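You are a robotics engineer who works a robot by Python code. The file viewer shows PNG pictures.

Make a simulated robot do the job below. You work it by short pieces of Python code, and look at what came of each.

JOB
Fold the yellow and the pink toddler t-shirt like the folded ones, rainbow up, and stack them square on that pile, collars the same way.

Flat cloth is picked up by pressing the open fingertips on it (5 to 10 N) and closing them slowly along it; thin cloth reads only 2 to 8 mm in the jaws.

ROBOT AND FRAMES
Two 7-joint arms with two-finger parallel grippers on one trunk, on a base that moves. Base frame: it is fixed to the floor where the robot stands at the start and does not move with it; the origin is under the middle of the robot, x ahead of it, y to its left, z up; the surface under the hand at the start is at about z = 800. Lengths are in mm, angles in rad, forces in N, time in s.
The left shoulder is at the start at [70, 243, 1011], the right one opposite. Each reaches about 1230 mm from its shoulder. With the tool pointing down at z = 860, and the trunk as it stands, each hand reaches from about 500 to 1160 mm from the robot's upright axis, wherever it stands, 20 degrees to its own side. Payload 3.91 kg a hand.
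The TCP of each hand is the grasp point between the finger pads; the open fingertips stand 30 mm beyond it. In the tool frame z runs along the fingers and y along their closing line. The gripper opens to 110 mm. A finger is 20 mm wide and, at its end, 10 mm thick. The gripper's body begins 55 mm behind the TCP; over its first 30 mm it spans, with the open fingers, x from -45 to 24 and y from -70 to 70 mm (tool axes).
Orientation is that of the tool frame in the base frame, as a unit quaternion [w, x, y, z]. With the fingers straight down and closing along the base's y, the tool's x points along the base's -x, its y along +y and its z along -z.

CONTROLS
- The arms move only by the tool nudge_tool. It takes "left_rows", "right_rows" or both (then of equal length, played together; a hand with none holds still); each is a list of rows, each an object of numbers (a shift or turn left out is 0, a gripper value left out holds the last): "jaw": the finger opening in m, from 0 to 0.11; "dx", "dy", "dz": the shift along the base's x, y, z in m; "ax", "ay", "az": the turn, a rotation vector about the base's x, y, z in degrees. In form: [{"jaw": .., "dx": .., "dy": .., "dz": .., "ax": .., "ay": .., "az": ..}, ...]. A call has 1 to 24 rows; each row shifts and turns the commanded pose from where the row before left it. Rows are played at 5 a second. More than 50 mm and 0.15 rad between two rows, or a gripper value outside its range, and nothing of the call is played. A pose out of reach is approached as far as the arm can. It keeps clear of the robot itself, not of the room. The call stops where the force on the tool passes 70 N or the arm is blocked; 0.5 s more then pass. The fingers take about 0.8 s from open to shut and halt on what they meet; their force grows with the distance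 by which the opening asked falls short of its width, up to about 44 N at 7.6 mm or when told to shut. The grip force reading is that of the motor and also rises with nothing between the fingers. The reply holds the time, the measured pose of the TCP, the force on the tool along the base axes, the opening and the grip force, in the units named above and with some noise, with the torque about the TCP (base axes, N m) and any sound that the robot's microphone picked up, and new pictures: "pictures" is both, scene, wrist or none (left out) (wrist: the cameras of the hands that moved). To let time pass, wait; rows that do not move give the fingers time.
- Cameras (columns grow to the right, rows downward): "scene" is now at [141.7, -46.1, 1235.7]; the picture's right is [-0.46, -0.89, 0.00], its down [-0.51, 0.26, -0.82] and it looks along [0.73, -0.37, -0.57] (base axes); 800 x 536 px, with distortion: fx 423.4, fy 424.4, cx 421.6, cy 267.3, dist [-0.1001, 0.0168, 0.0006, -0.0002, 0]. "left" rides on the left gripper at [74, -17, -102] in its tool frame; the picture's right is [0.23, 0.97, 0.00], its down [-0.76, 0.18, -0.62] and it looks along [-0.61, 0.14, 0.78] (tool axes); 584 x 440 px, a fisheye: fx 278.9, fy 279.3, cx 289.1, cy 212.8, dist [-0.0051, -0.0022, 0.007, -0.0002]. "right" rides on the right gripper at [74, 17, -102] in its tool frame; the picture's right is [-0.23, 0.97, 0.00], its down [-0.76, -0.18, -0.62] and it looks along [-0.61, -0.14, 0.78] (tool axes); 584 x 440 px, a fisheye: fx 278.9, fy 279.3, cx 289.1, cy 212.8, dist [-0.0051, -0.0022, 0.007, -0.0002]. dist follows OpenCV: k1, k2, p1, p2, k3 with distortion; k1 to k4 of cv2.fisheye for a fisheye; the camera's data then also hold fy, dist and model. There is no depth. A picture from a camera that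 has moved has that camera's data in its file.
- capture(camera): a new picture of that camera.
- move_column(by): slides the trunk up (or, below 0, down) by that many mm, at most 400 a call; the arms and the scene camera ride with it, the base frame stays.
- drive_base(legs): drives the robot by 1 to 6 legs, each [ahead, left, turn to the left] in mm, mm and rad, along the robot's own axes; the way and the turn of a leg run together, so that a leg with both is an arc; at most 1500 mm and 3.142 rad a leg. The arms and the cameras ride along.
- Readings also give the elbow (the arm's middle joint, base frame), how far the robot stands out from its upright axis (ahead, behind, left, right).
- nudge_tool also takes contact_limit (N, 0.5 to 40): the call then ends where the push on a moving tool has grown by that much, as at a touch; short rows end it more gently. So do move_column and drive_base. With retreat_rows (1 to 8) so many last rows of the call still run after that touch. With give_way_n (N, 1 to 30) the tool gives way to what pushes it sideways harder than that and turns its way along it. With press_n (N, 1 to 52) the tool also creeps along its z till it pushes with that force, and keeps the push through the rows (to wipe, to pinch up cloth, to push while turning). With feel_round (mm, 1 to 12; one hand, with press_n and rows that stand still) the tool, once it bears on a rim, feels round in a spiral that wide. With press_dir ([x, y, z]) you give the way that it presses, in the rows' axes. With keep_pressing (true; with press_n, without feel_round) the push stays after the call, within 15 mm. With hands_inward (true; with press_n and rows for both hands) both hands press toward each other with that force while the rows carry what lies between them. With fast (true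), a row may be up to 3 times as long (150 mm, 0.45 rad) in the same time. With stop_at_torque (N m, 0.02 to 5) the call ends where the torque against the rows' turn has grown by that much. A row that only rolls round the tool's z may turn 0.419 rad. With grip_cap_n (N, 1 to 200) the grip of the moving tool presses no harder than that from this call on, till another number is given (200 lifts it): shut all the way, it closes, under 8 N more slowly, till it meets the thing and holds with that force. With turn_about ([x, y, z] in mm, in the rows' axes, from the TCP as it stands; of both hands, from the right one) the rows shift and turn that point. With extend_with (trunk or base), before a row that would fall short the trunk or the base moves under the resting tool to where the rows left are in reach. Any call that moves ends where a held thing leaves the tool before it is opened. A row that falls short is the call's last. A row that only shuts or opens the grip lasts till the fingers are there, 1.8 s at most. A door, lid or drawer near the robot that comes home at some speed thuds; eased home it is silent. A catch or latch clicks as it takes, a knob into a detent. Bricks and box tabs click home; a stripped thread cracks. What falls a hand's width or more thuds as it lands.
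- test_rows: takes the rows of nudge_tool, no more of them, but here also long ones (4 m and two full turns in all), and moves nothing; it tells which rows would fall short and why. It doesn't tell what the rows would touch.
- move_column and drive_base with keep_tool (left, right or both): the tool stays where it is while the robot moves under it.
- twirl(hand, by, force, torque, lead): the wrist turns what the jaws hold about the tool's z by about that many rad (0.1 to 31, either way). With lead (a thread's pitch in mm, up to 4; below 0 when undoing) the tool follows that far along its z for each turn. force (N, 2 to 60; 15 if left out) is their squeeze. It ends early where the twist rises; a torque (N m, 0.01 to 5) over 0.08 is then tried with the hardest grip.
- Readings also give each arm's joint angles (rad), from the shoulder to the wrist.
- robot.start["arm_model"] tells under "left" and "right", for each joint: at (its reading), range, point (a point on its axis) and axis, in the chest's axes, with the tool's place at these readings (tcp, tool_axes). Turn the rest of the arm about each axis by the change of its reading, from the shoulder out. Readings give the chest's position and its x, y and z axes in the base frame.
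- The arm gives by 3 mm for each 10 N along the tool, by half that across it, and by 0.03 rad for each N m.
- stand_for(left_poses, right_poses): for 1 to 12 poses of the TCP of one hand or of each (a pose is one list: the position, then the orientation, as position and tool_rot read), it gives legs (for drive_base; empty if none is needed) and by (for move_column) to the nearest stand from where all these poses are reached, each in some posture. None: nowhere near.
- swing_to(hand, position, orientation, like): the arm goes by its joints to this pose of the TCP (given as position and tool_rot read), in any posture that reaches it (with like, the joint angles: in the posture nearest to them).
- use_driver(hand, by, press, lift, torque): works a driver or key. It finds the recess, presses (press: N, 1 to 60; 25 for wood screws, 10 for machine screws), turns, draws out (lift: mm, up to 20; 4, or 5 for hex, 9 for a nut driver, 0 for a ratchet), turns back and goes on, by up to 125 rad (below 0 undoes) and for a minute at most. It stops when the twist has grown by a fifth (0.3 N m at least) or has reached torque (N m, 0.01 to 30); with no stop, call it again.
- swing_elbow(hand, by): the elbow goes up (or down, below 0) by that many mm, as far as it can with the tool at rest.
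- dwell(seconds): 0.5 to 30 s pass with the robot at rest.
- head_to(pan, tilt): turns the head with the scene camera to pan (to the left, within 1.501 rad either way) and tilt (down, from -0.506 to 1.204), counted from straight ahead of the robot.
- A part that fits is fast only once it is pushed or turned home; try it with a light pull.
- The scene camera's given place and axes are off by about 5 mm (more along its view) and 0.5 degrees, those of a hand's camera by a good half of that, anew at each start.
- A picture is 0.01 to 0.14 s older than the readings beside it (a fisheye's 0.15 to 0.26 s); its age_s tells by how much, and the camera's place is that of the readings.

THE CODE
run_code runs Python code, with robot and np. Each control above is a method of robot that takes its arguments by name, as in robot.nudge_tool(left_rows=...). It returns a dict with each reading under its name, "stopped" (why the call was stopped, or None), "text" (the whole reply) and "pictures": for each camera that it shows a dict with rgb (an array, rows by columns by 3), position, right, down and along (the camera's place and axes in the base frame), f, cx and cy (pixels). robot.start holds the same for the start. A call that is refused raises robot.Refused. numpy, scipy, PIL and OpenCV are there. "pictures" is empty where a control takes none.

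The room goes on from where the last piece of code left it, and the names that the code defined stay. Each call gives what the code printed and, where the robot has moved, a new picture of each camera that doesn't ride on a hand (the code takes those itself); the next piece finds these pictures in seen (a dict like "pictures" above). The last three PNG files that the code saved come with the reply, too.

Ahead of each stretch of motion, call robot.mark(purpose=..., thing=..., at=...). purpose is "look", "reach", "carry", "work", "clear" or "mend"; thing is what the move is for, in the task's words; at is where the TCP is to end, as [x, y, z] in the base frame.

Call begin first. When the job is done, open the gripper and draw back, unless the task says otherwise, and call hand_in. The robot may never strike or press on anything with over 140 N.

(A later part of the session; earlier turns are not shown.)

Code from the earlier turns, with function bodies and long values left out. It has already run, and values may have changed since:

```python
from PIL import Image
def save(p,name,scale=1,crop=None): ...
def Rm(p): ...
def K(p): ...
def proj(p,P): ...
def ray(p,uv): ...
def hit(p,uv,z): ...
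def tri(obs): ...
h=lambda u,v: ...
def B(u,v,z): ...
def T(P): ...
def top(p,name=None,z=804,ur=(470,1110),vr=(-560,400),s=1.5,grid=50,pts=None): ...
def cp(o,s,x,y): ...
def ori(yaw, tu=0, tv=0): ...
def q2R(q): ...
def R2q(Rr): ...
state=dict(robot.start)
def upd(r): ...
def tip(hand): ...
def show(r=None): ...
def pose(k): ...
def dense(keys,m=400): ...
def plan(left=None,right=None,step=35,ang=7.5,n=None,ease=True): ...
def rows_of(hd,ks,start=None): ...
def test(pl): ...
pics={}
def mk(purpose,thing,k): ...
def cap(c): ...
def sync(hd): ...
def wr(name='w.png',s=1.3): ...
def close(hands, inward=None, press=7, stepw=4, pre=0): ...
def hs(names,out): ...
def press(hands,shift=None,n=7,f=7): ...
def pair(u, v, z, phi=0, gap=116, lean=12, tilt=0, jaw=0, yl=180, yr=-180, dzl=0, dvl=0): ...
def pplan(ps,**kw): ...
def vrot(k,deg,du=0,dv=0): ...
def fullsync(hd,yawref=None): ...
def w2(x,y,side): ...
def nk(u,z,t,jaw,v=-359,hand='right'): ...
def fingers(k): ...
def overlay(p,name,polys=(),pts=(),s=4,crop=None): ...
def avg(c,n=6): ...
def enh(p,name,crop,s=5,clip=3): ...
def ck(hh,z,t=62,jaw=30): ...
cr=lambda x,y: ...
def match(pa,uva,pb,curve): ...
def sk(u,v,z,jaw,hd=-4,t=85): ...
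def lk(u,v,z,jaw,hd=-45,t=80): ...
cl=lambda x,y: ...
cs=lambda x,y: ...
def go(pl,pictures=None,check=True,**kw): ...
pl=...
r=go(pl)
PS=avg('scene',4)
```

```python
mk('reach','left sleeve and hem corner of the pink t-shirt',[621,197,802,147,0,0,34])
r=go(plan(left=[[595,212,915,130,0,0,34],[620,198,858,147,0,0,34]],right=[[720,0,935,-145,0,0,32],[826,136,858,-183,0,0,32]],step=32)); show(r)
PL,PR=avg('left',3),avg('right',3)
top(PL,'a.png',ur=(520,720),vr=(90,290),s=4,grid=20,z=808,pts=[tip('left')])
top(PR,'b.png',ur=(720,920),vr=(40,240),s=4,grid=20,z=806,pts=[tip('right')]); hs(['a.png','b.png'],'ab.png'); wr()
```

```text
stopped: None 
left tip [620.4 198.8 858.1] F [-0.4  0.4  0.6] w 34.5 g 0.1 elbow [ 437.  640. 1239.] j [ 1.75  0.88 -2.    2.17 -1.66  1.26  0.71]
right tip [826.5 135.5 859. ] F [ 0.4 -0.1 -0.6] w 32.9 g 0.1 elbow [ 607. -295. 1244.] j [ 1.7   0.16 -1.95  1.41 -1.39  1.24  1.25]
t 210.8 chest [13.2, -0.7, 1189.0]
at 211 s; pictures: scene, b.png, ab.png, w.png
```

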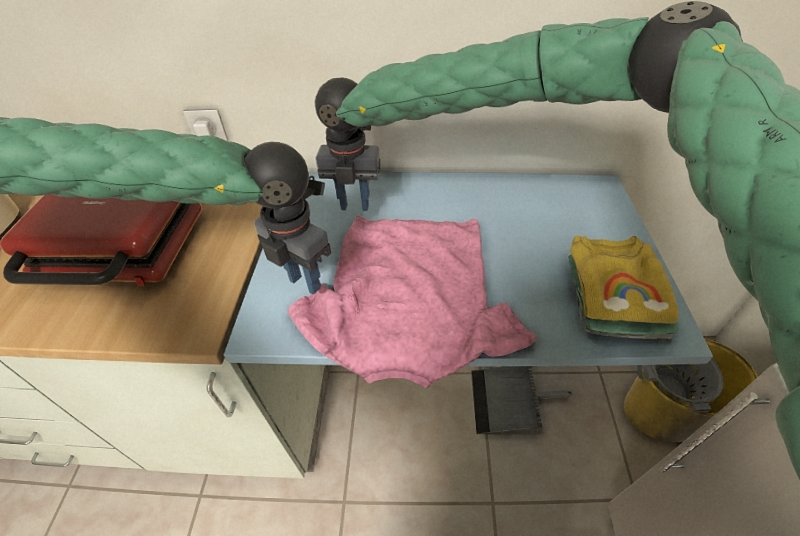

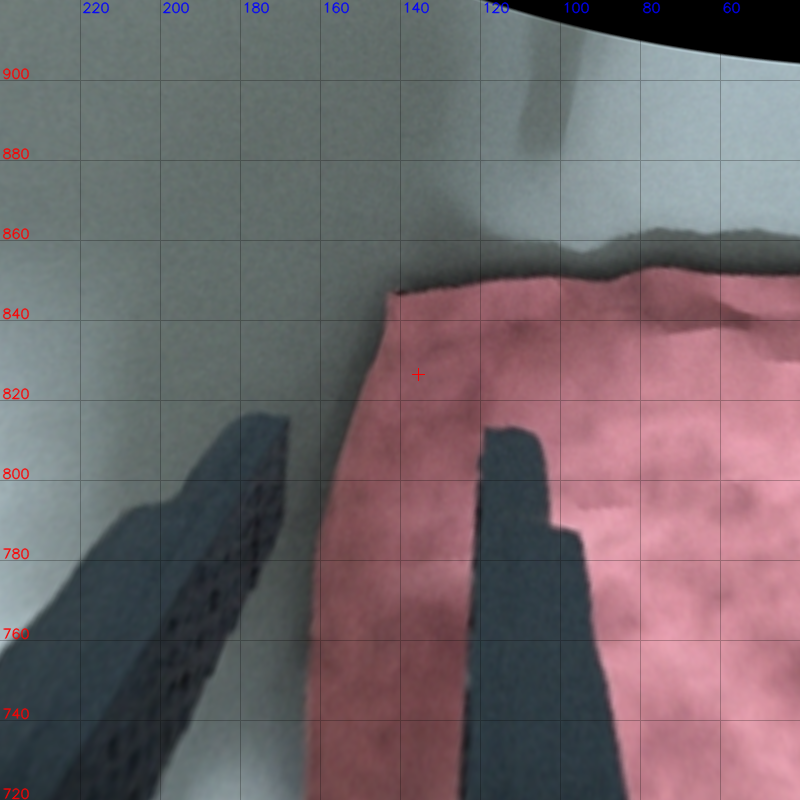

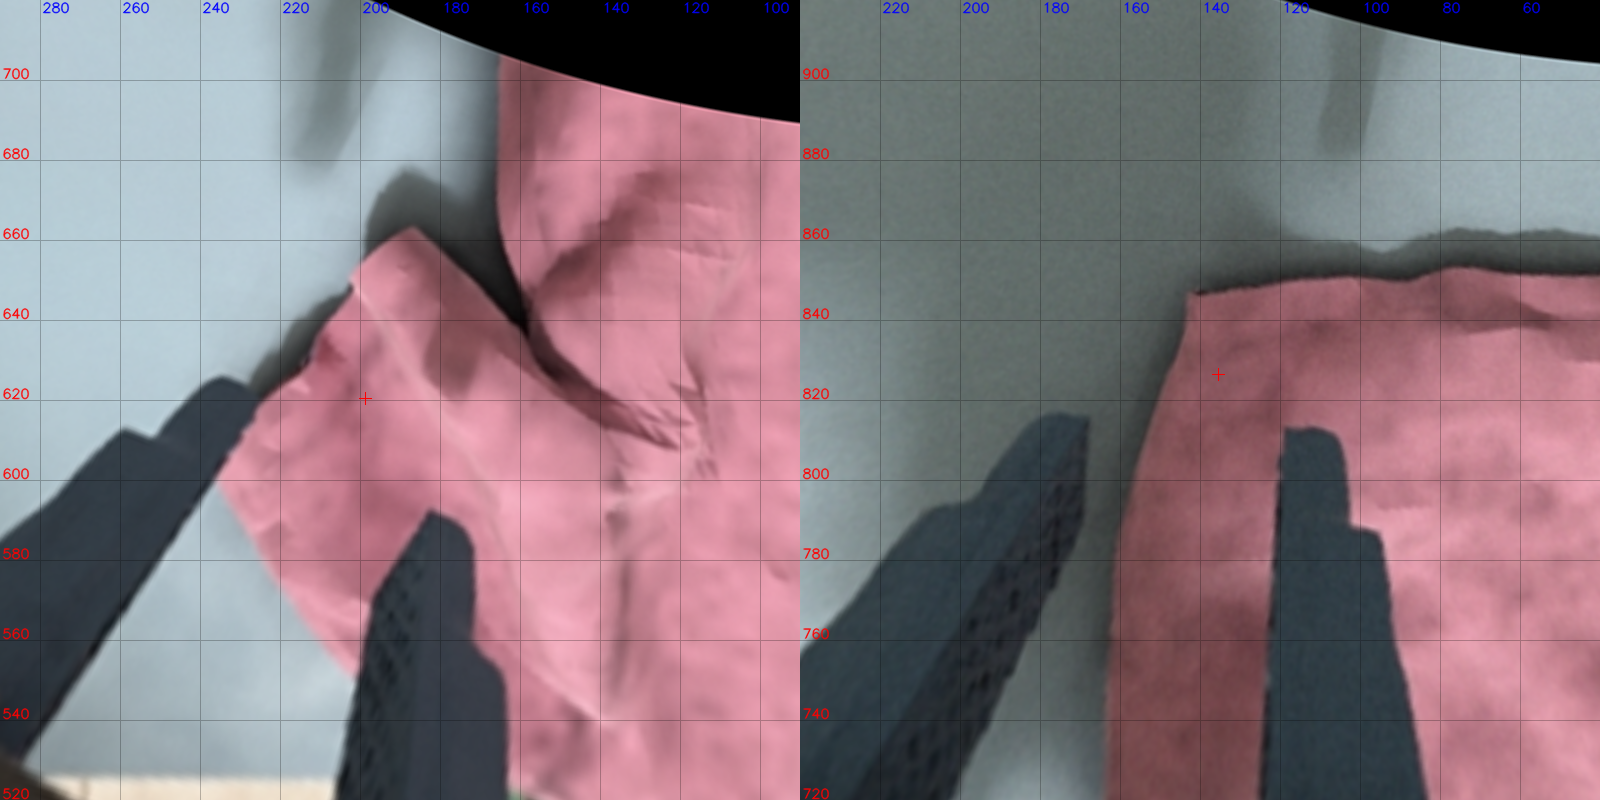

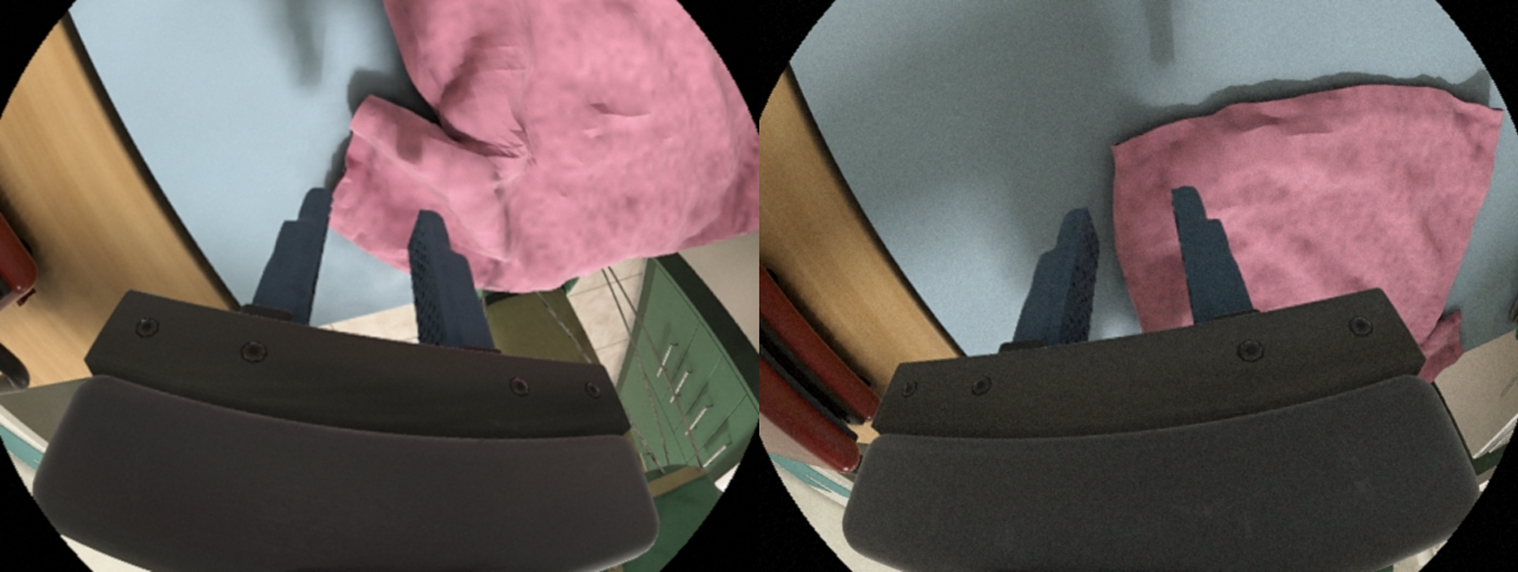

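```python
r=go(plan(left=[[612,199,810,143,0,0,34]],right=[[829,130,810,-186,0,0,32]],step=25)); show(r)
mk('work','pinch the left side of the pink t-shirt',[604,189,802,143,0,0,0])
r=press(['left','right']); show(r); wr('w0.png')
```

```text
stopped: None 
left tip [612.3 199.5 810.4] F [-0.3  0.2  0.4] w 33.4 g 0.0 elbow [ 442.  636. 1219.] j [ 1.69  0.87 -2.04  2.17 -1.74  1.21  0.66]
right tip [829.4 129.8 811.3] F [ 0.7  0.4 -0.1] w 29.9 g 0.0 elbow [ 609. -290. 1222.] j [ 1.66  0.15 -1.99  1.39 -1.42  1.18  1.29]
t 212.1 chest [13.4, -0.8, 1190.6]
stopped: None 
left tip [612.4 199.6 802.5] F [-1.4  1.9 11.2] w 33.4 g 0.0 elbow [ 444.  635. 1214.] j [ 1.68  0.87 -2.05  2.16 -1.75  1.2   0.67]
right tip [829.3 129.5 802.2] F [ 0.7 -0.1  7.1] w 29.9 g 0.7 elbow [ 610. -285. 1216.] j [ 1.64  0.14 -2.    1.37 -1.42  1.19  1.29]
t 213.8 chest [11.7, -0.4, 1190.9]
at 214 s; pictures: scene, w0.png
```

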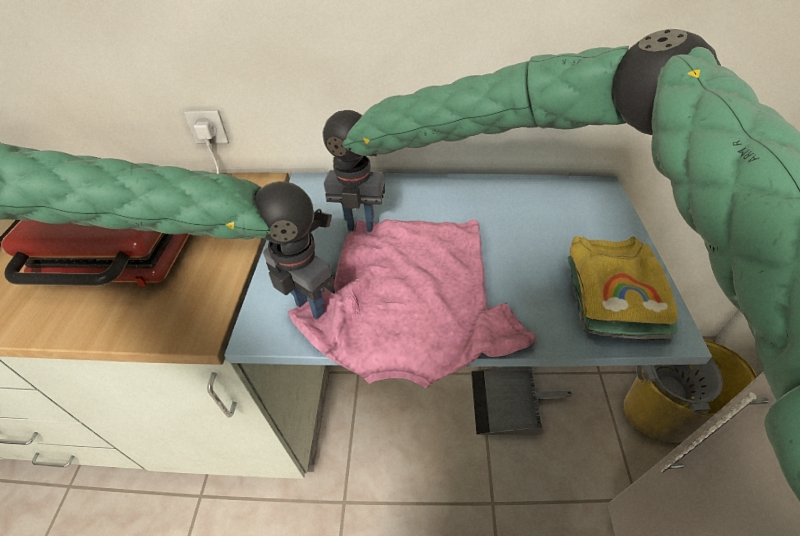

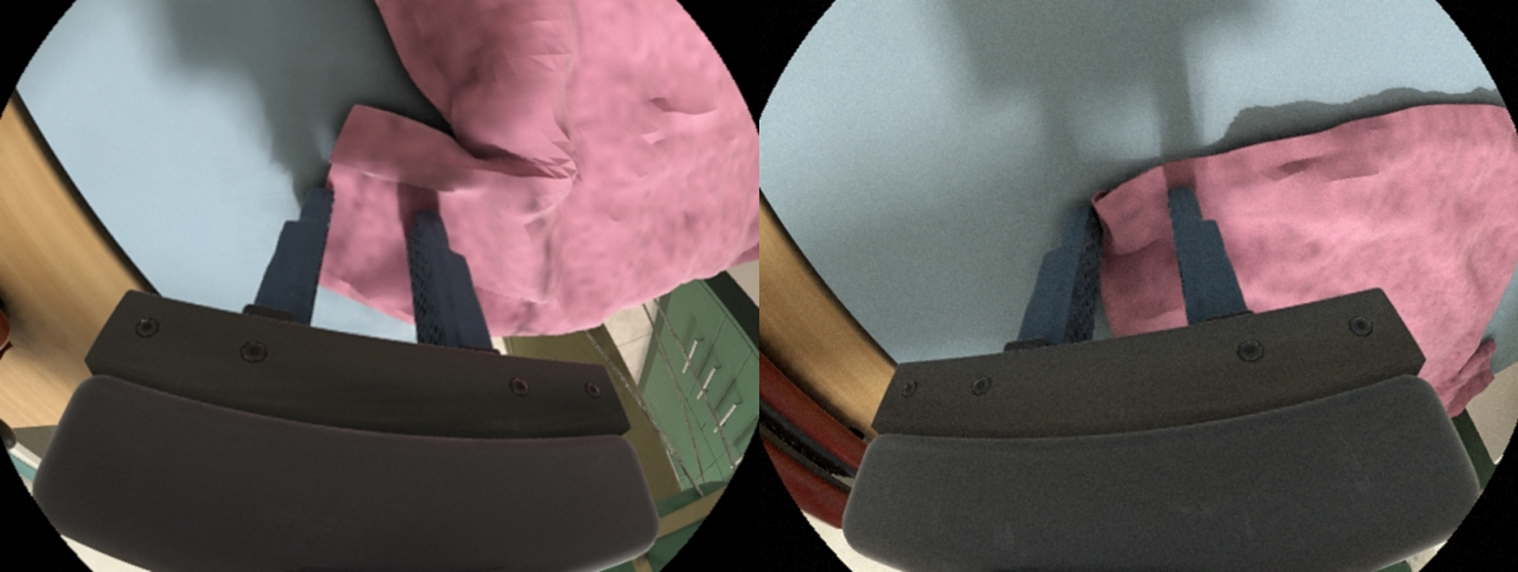

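```python
r=close(['left','right'],dict(left=(-9,-4),right=(0,-6))); show(r)
if min(state['left_grip_width'],state['right_grip_width'])>1.5:
    mk('work','fold the left side of the pink t-shirt',[575,25,822,207,-18,36,0])
    r=go(plan(left=[[584,208,822,150,0,0,0]],right=[[830,123,812,-184,0,0,0]],step=12)); show(r)
wr(); PS=avg('scene',3); top(PS,'t.png',ur=(440,920),vr=(-260,320),s=2.2,grid=20,z=806)
```

```text
stopped: None 
left tip [604.3 196.  802.8] F [1.  0.4 7. ] w 2.3 g 22.8 elbow [ 446.  633. 1213.] j [ 1.67  0.87 -2.05  2.18 -1.77  1.21  0.69]
right tip [830.  124.  802.6] F [0.4 1.5 4.9] w 3.0 g 39.9 elbow [ 609. -292. 1216.] j [ 1.65  0.15 -2.    1.38 -1.42  1.18  1.29]
t 216.2 chest [12.2, -0.5, 1190.7]
stopped: None 
left tip [583.5 207.6 819.5] F [ 0.2 -0.   0.5] w 2.3 g 22.8 elbow [ 425.  651. 1217.] j [ 1.69  0.92 -2.03  2.23 -1.76  1.24  0.81]
right tip [829.4 122.4 808.6] F [ 0.7  0.4 -0.3] w 3.0 g 40.0 elbow [ 609. -295. 1220.] j [ 1.65  0.16 -1.99  1.39 -1.42  1.19  1.26]
t 217.3 chest [12.9, -0.5, 1190.6]
at 217 s; pictures: scene, w.png, t.png
```

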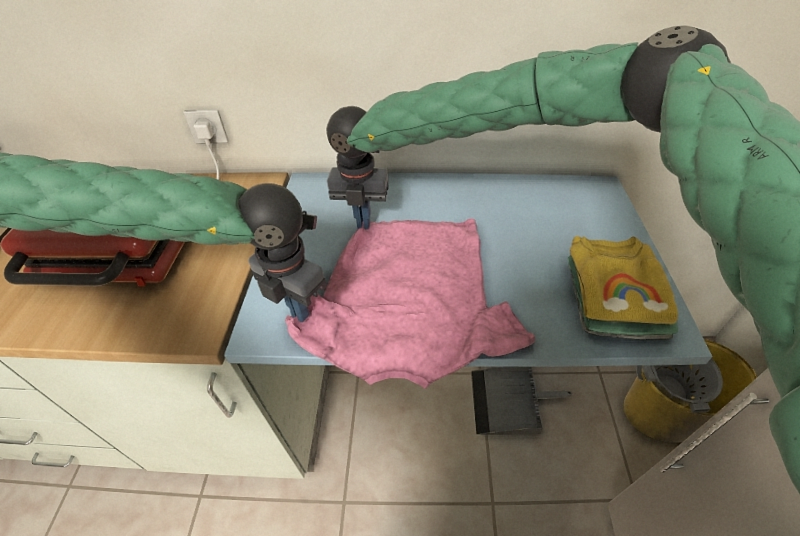

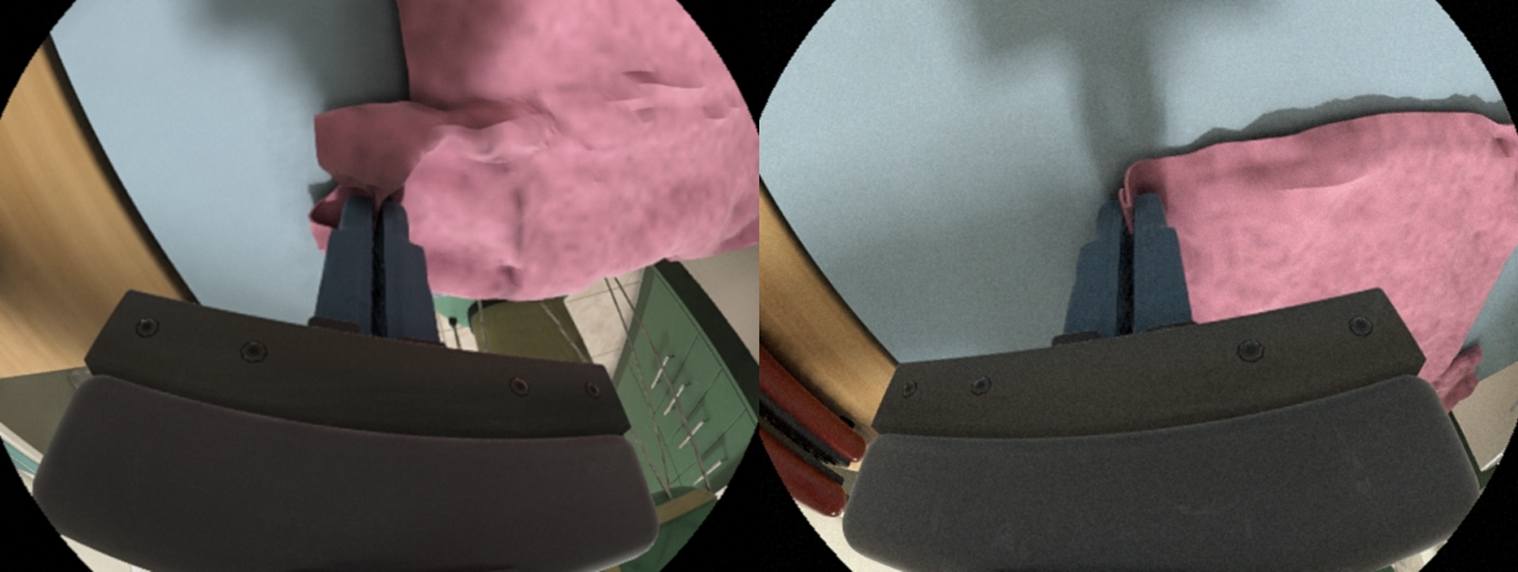

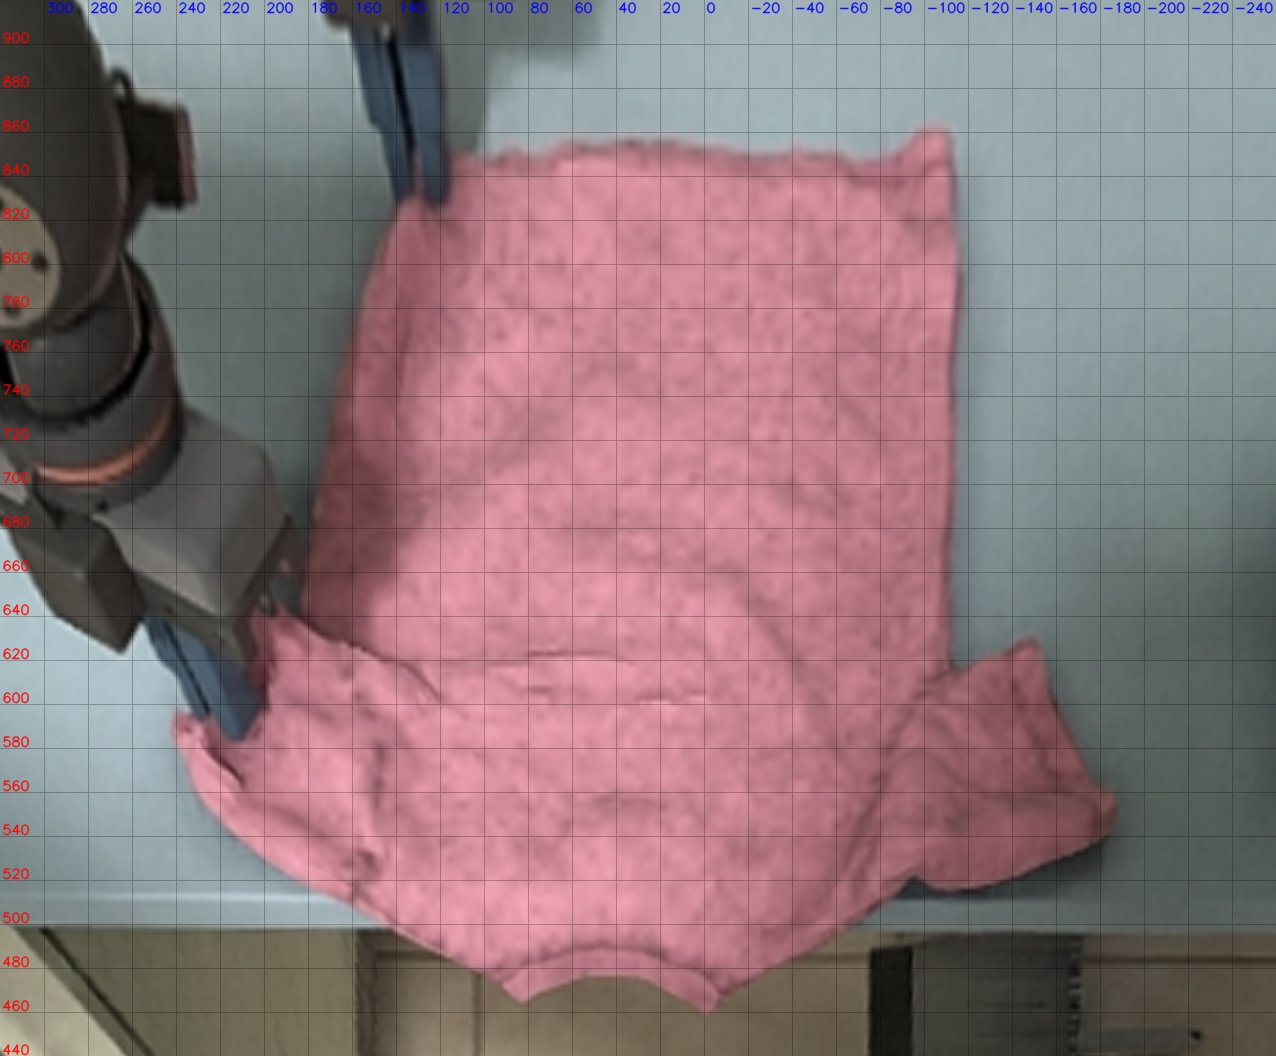

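```python
r=go(plan(left=[[583,192,850,155,0,2,0],[581,155,878,165,-2,7,0],[580,113,888,178,-5,15,0],[578,68,873,192,-11,24,0],[577,36,847,202,-16,32,0],[576,24,824,207,-18,36,0]],
          right=[[830,119,820,-184,0,0,0],[830,111,828,-183,0,6,0],[830,100,832,-182,0,15,0],[829,89,830,-182,0,25,0],[829,81,825,-182,0,34,0],[829,76,817,-182,0,40,0]],step=22)); show(r)
wr(); PS=avg('scene',3); top(PS,'t.png',ur=(440,920),vr=(-260,320),s=2.2,grid=20,z=808)
```

```text
stopped: None 
left tip [574.8  22.8 821. ] F [-1.2  0.   0. ] w 2.3 g 22.0 elbow [ 602.  338. 1230.] j [ 1.67  0.24 -2.07  1.85 -1.3   1.72  2.02]
right tip [829.1  75.8 813.9] F [0.9 0.2 0.1] w 3.0 g 39.8 elbow [ 553. -473. 1108.] j [ 1.41  0.51 -1.71  1.55 -1.27  0.76  0.87]
t 221.0 chest [12.4, -5.5, 1192.0]
at 221 s; pictures: scene, w.png, t.png
```

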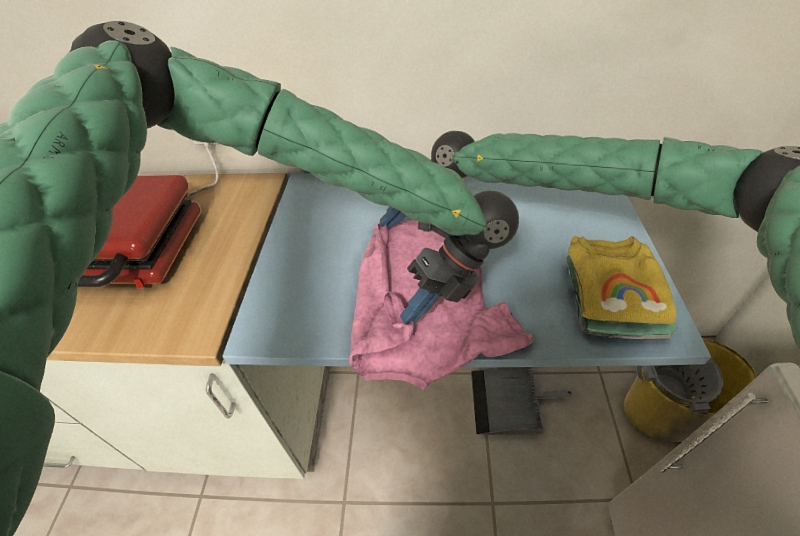

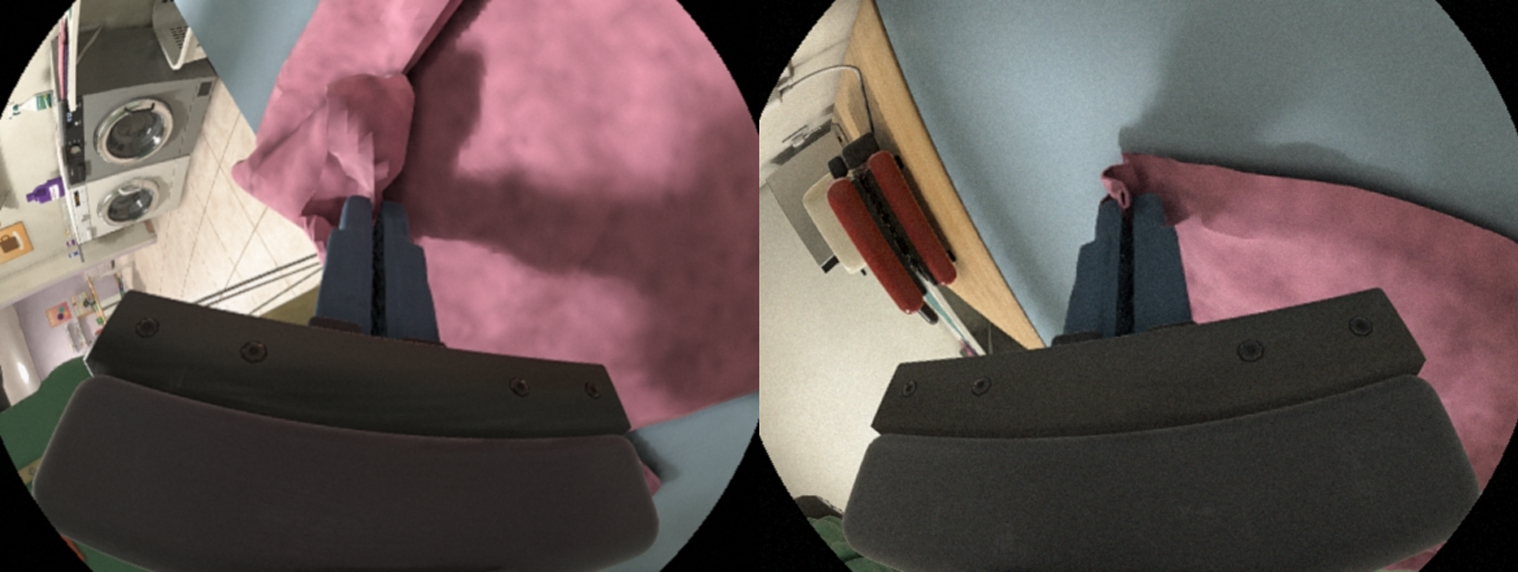

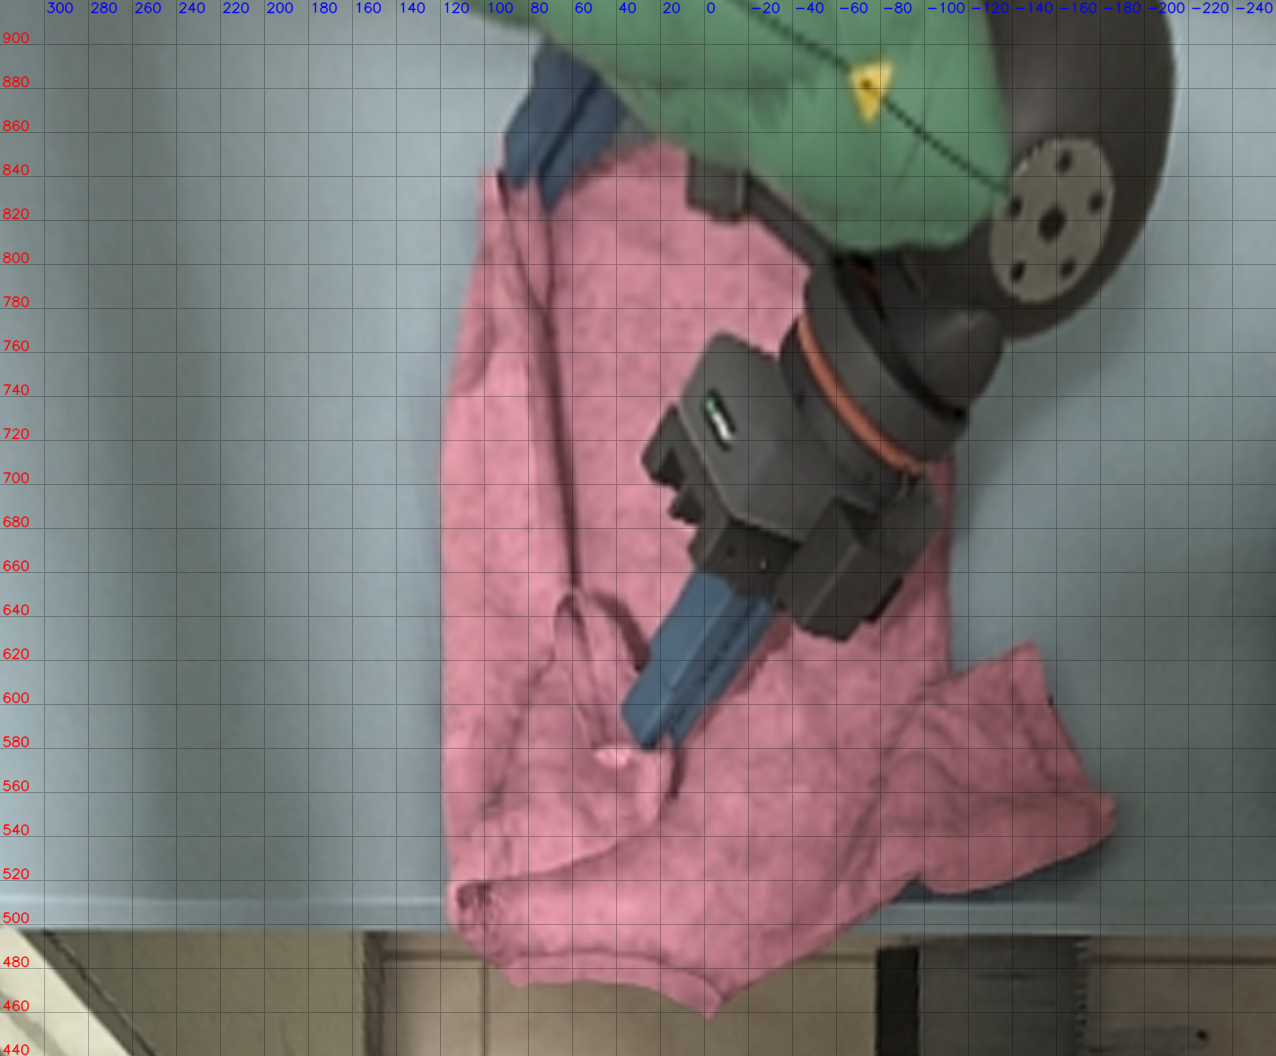

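```python
mk('clear','left side of the pink t-shirt',[640,40,910,195,0,0,32])
pl=dict(left=np.array([[574,27,825,207,-18,36,14],[572,32,830,207,-18,36,28],[572,32,830,207,-18,36,32]]),
        right=np.array([[829,82,819,-182,0,40,14],[829,87,824,-182,0,40,28],[829,87,824,-182,0,40,32]]))
r=go(pl)
mk('reach','right sleeve and hem corner of the pink t-shirt',[580,-152,802,-153,0,0,34])
pl=plan(left=[[586,3,850,207,-14,28,32],[610,10,895,200,-5,10,32],[690,20,915,188,0,0,32],[800,-45,900,180,0,0,32],[826,-92,860,178,0,0,32]],
        right=[[829,52,842,-182,0,32,32],[815,-70,895,-178,0,15,32],[720,-190,920,-168,0,3,32],[610,-175,900,-157,0,0,34],[580,-153,860,-153,0,0,34]],step=32)
r=go(pl); show(r)
PL,PR,PS=avg('left',3),avg('right',3),avg('scene',3)
top(PR,'a.png',ur=(480,680),vr=(-240,-40),s=4,grid=20,z=808,pts=[tip('right')])
top(PL,'b.png',ur=(720,920),vr=(-180,140),s=4,grid=20,z=806,pts=[tip('left')]); hs(['b.png','a.png'],'ab.png'); wr(); top(PS,'t.png',ur=(440,920),vr=(-260,320),s=2.2,grid=20,z=808)
```

```text
stopped: None 
left tip [825.5 -92.6 857.3] F [-0.2  0.6  0.7] w 32.2 g 0.0 elbow [ 602.  345. 1211.] j [ 1.63  0.26 -1.85  1.47 -1.5   1.31  1.17]
right tip [ 578.7 -152.5  856.6] F [ 1.   0.5 -0.1] w 35.0 g 0.1 elbow [ 464. -610. 1253.] j [ 1.77  0.81 -2.04  2.25 -1.69  1.23  0.96]
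t 226.2 chest [11.5, -6.4, 1190.3]
at 226 s; pictures: scene, b.png, w.png, t.png
```

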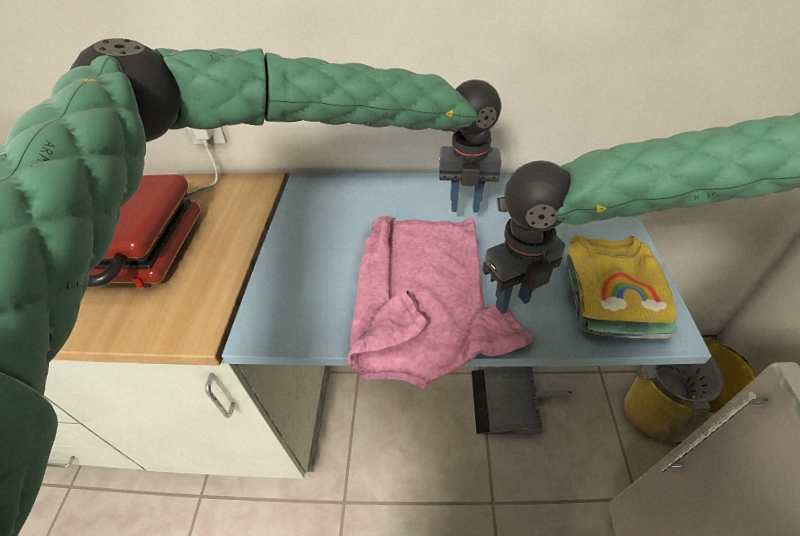

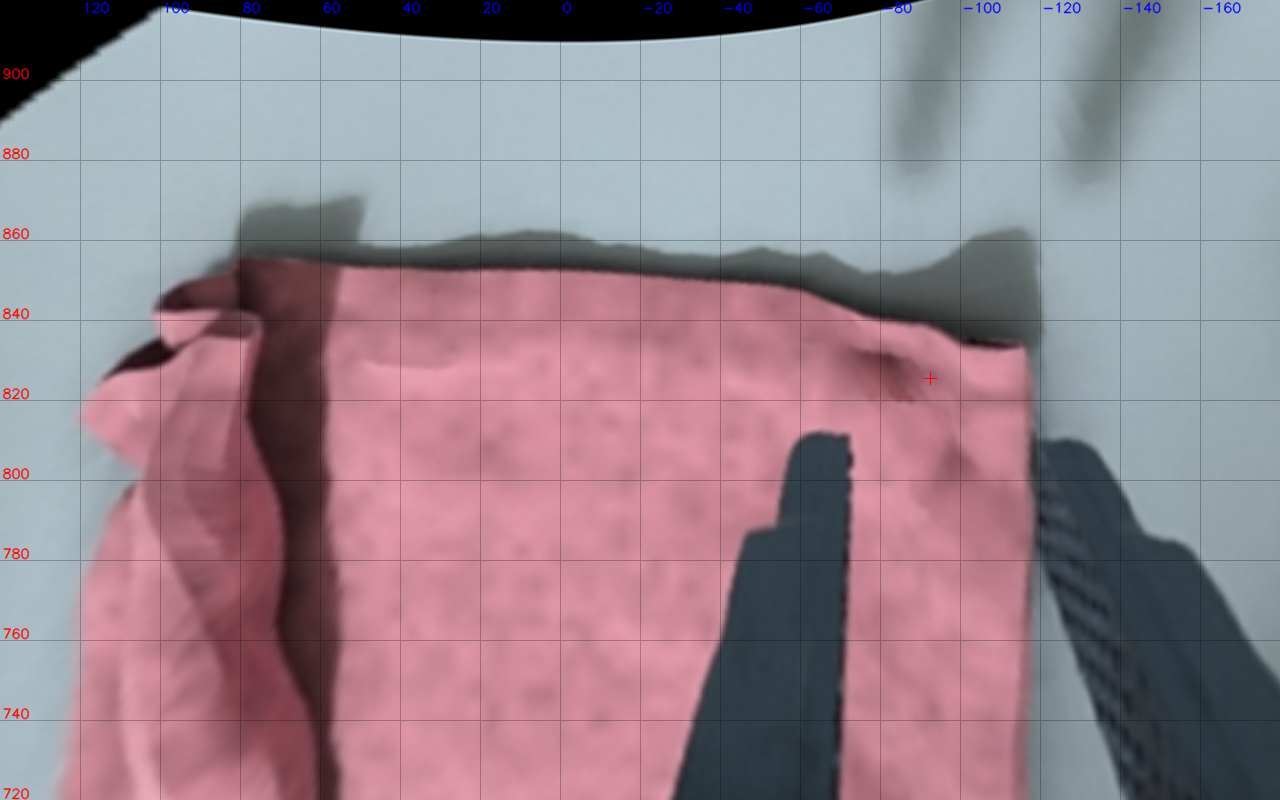

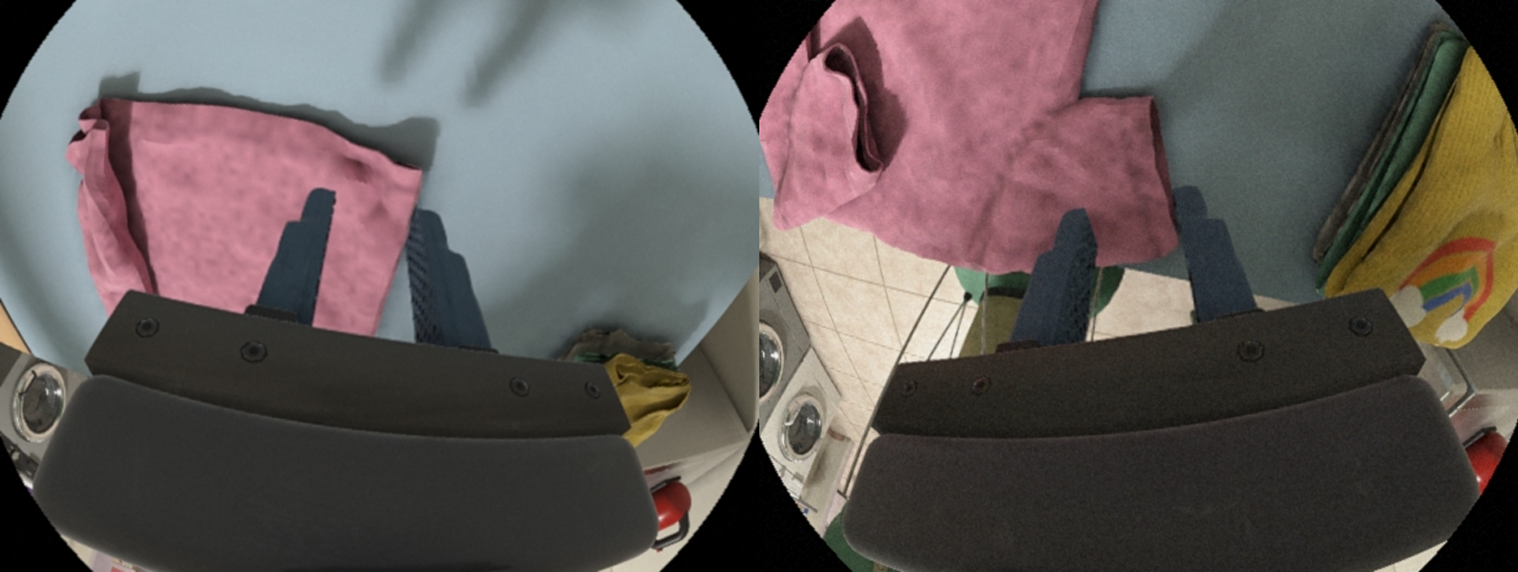

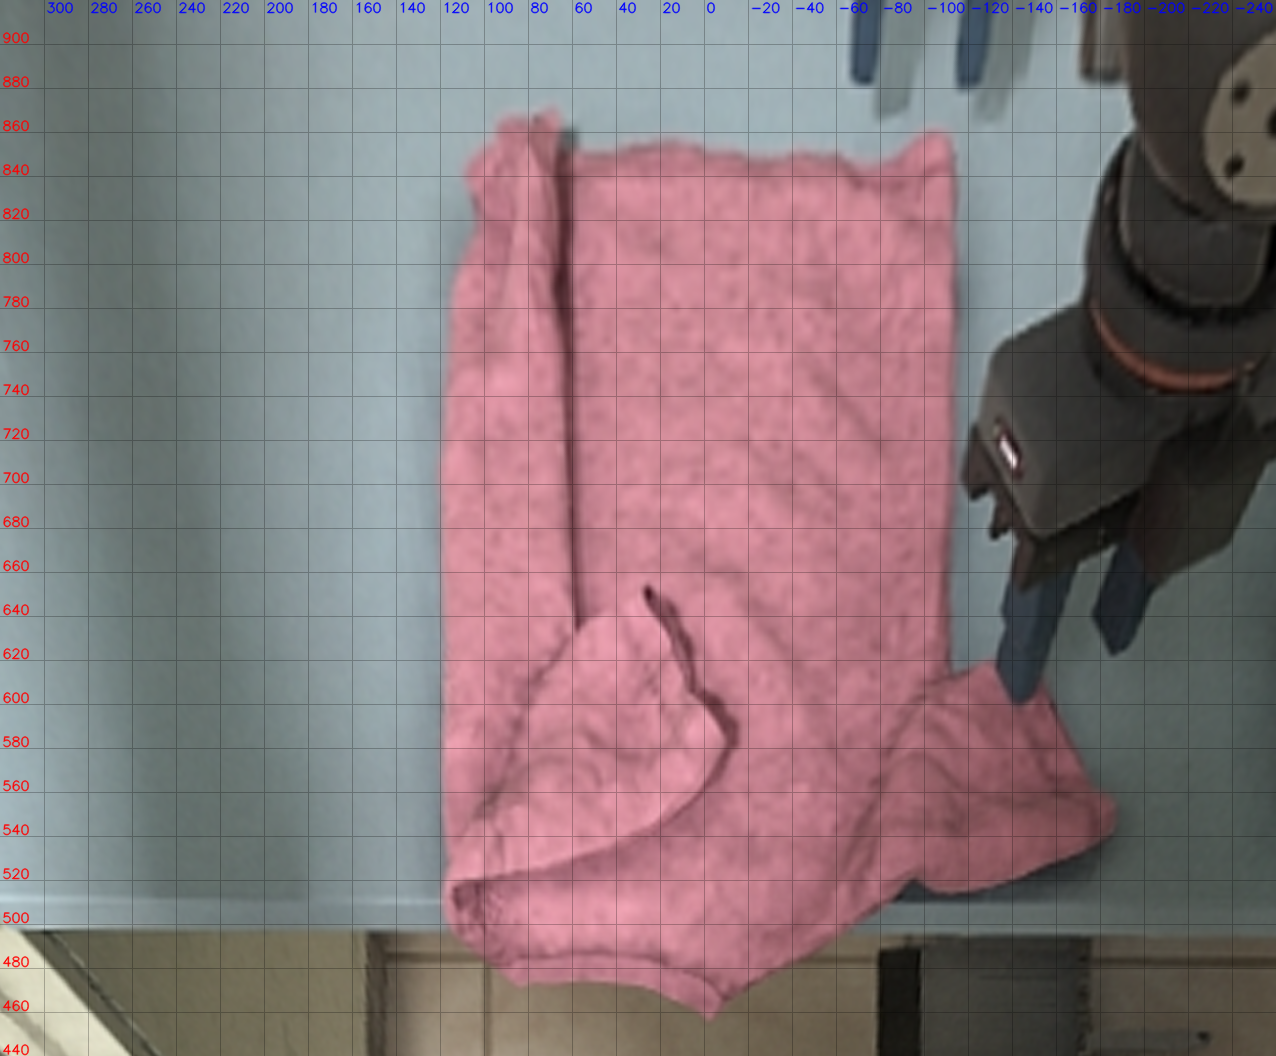

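```python
S=avg('scene',4); L=avg('left',4); R_=avg('right',4)
save(np.hstack([L['rgb'],R_['rgb']]),'w.png',1.4)
save(S,'s.png',1.5)
a=top(L,'tl.png',z=804,ur=(700,920),vr=(-200,40),s=3,grid=20,pts=[tip('left')])
b=top(R_,'tr.png',z=804,ur=(480,700),vr=(-260,-20),s=3,grid=20,pts=[tip('right')])
Image.fromarray(np.hstack([np.array(Image.open('tl.png')),np.array(Image.open('tr.png'))])).save('t.png')
save(np.hstack([L['rgb'],R_['rgb']]),'w.png',1.4)
save(S,'s.png',1.5)
Image.open('t.png').save('t2.png')
show()
```

```text
left tip [825.5 -92.6 857.3] F [-0.2  0.6  0.7] w 32.2 g 0.0 elbow [ 602.  345. 1211.] j [ 1.63  0.26 -1.85  1.47 -1.5   1.31  1.17]
right tip [ 578.7 -152.5  856.6] F [ 1.   0.5 -0.1] w 35.0 g 0.1 elbow [ 464. -610. 1253.] j [ 1.77  0.81 -2.04  2.25 -1.69  1.23  0.96]
t 226.2 chest [11.5, -6.4, 1190.3]
at 226 s; pictures: w.png, s.png, t2.png
```

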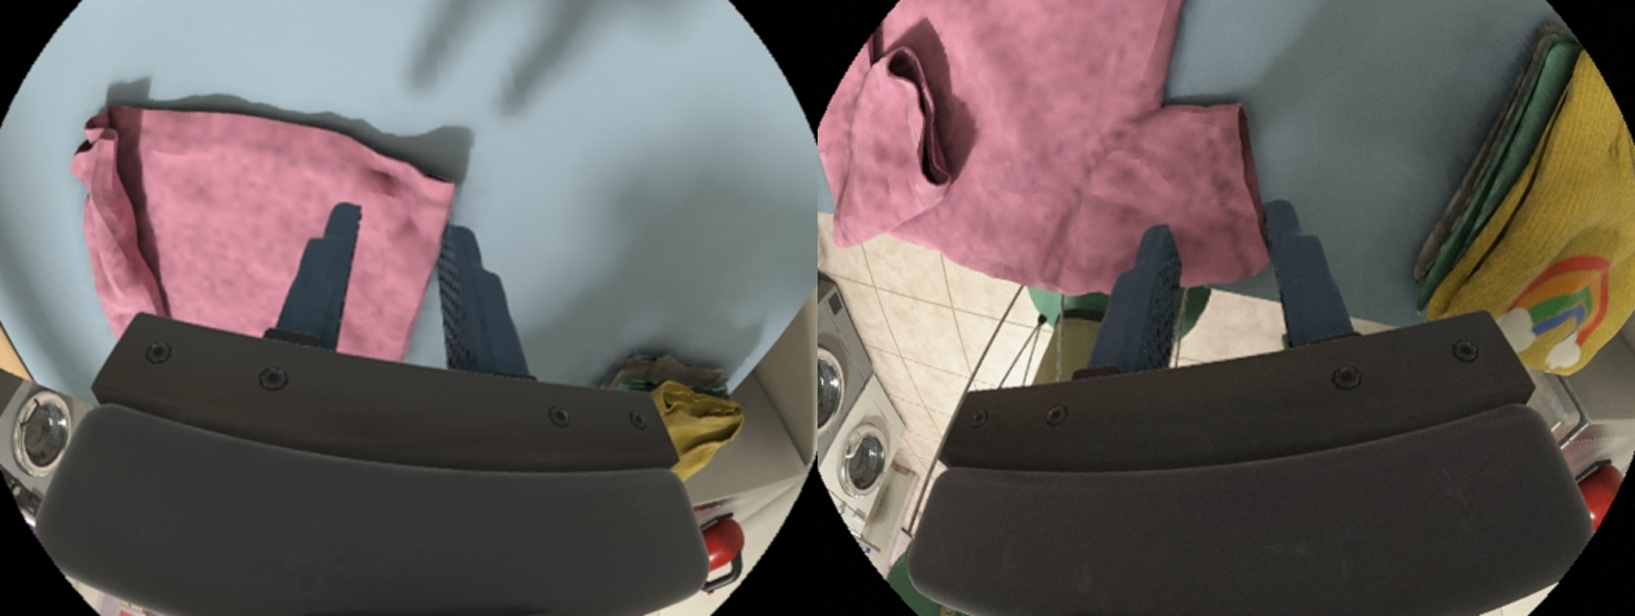

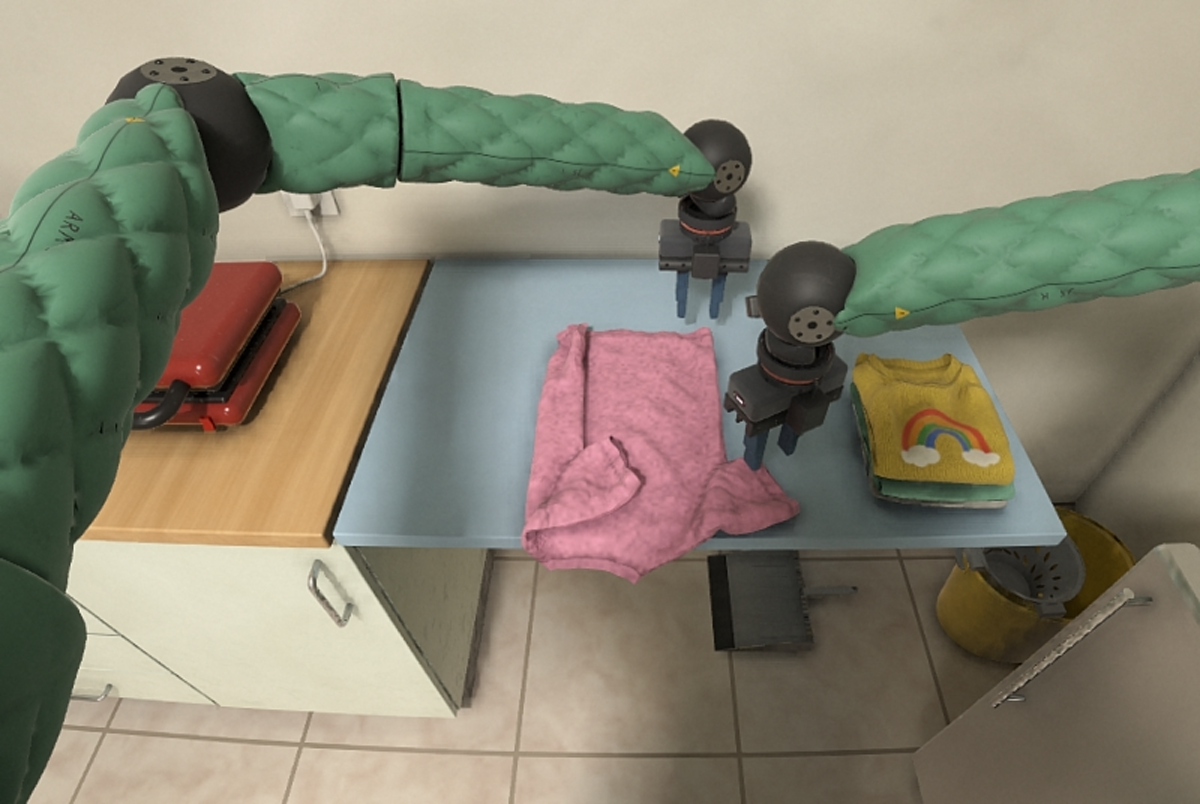

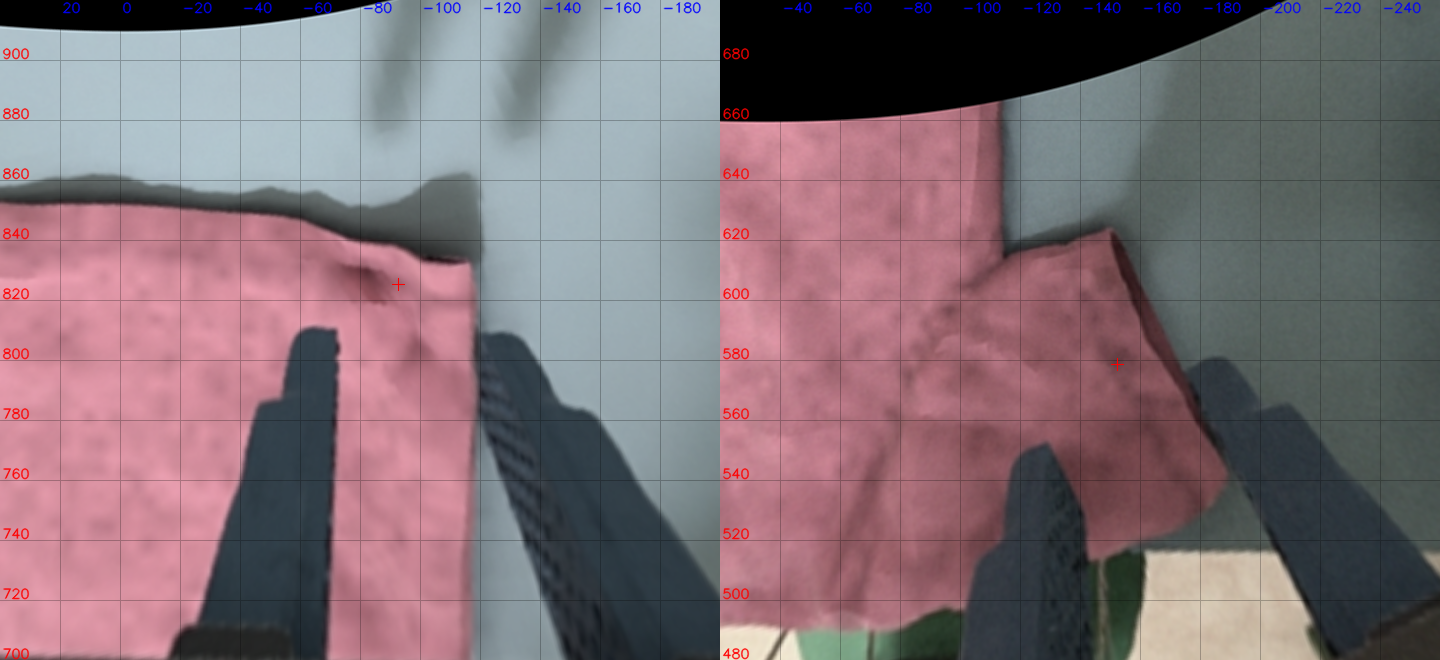

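```python
kl=[826,-97,811,178,0,0,32]; kr=[579,-148,811,-154,0,0,34]
mk('reach','pink t-shirt, right hem corner and sleeve',kl)
r=go(plan(left=[kl],right=[kr],step=22))
r=press(['left','right']); show(r)
r=close(['left','right'],{'left':(0,13),'right':(-5.6,11.7)}); show(r)
wr()
```

```text
stopped: None 
left tip [825.2 -97.7 802.8] F [-1.3  0.7  7.7] w 32.2 g 0.1 elbow [ 605.  333. 1177.] j [ 1.57  0.23 -1.87  1.43 -1.54  1.27  1.16]
right tip [ 577.8 -147.4  802.4] F [0.7 0.2 5.6] w 33.8 g 0.1 elbow [ 478. -598. 1224.] j [ 1.7   0.78 -2.08  2.22 -1.78  1.18  1.01]
t 229.5 chest [10.1, -5.7, 1188.2]
stopped: None 
left tip [825.6 -84.9 802.9] F [-0.7 -1.2  7.1] w 3.2 g 42.3 elbow [ 603.  345. 1178.] j [ 1.57  0.26 -1.87  1.45 -1.54  1.27  1.16]
right tip [ 573.4 -136.7  802.4] F [ 2.  -0.1  7. ] w 3.5 g 28.5 elbow [ 483. -591. 1222.] j [ 1.69  0.76 -2.07  2.22 -1.78  1.18  1.03]
t 231.9 chest [10.3, -5.8, 1188.2]
at 232 s; pictures: scene, w.png
```

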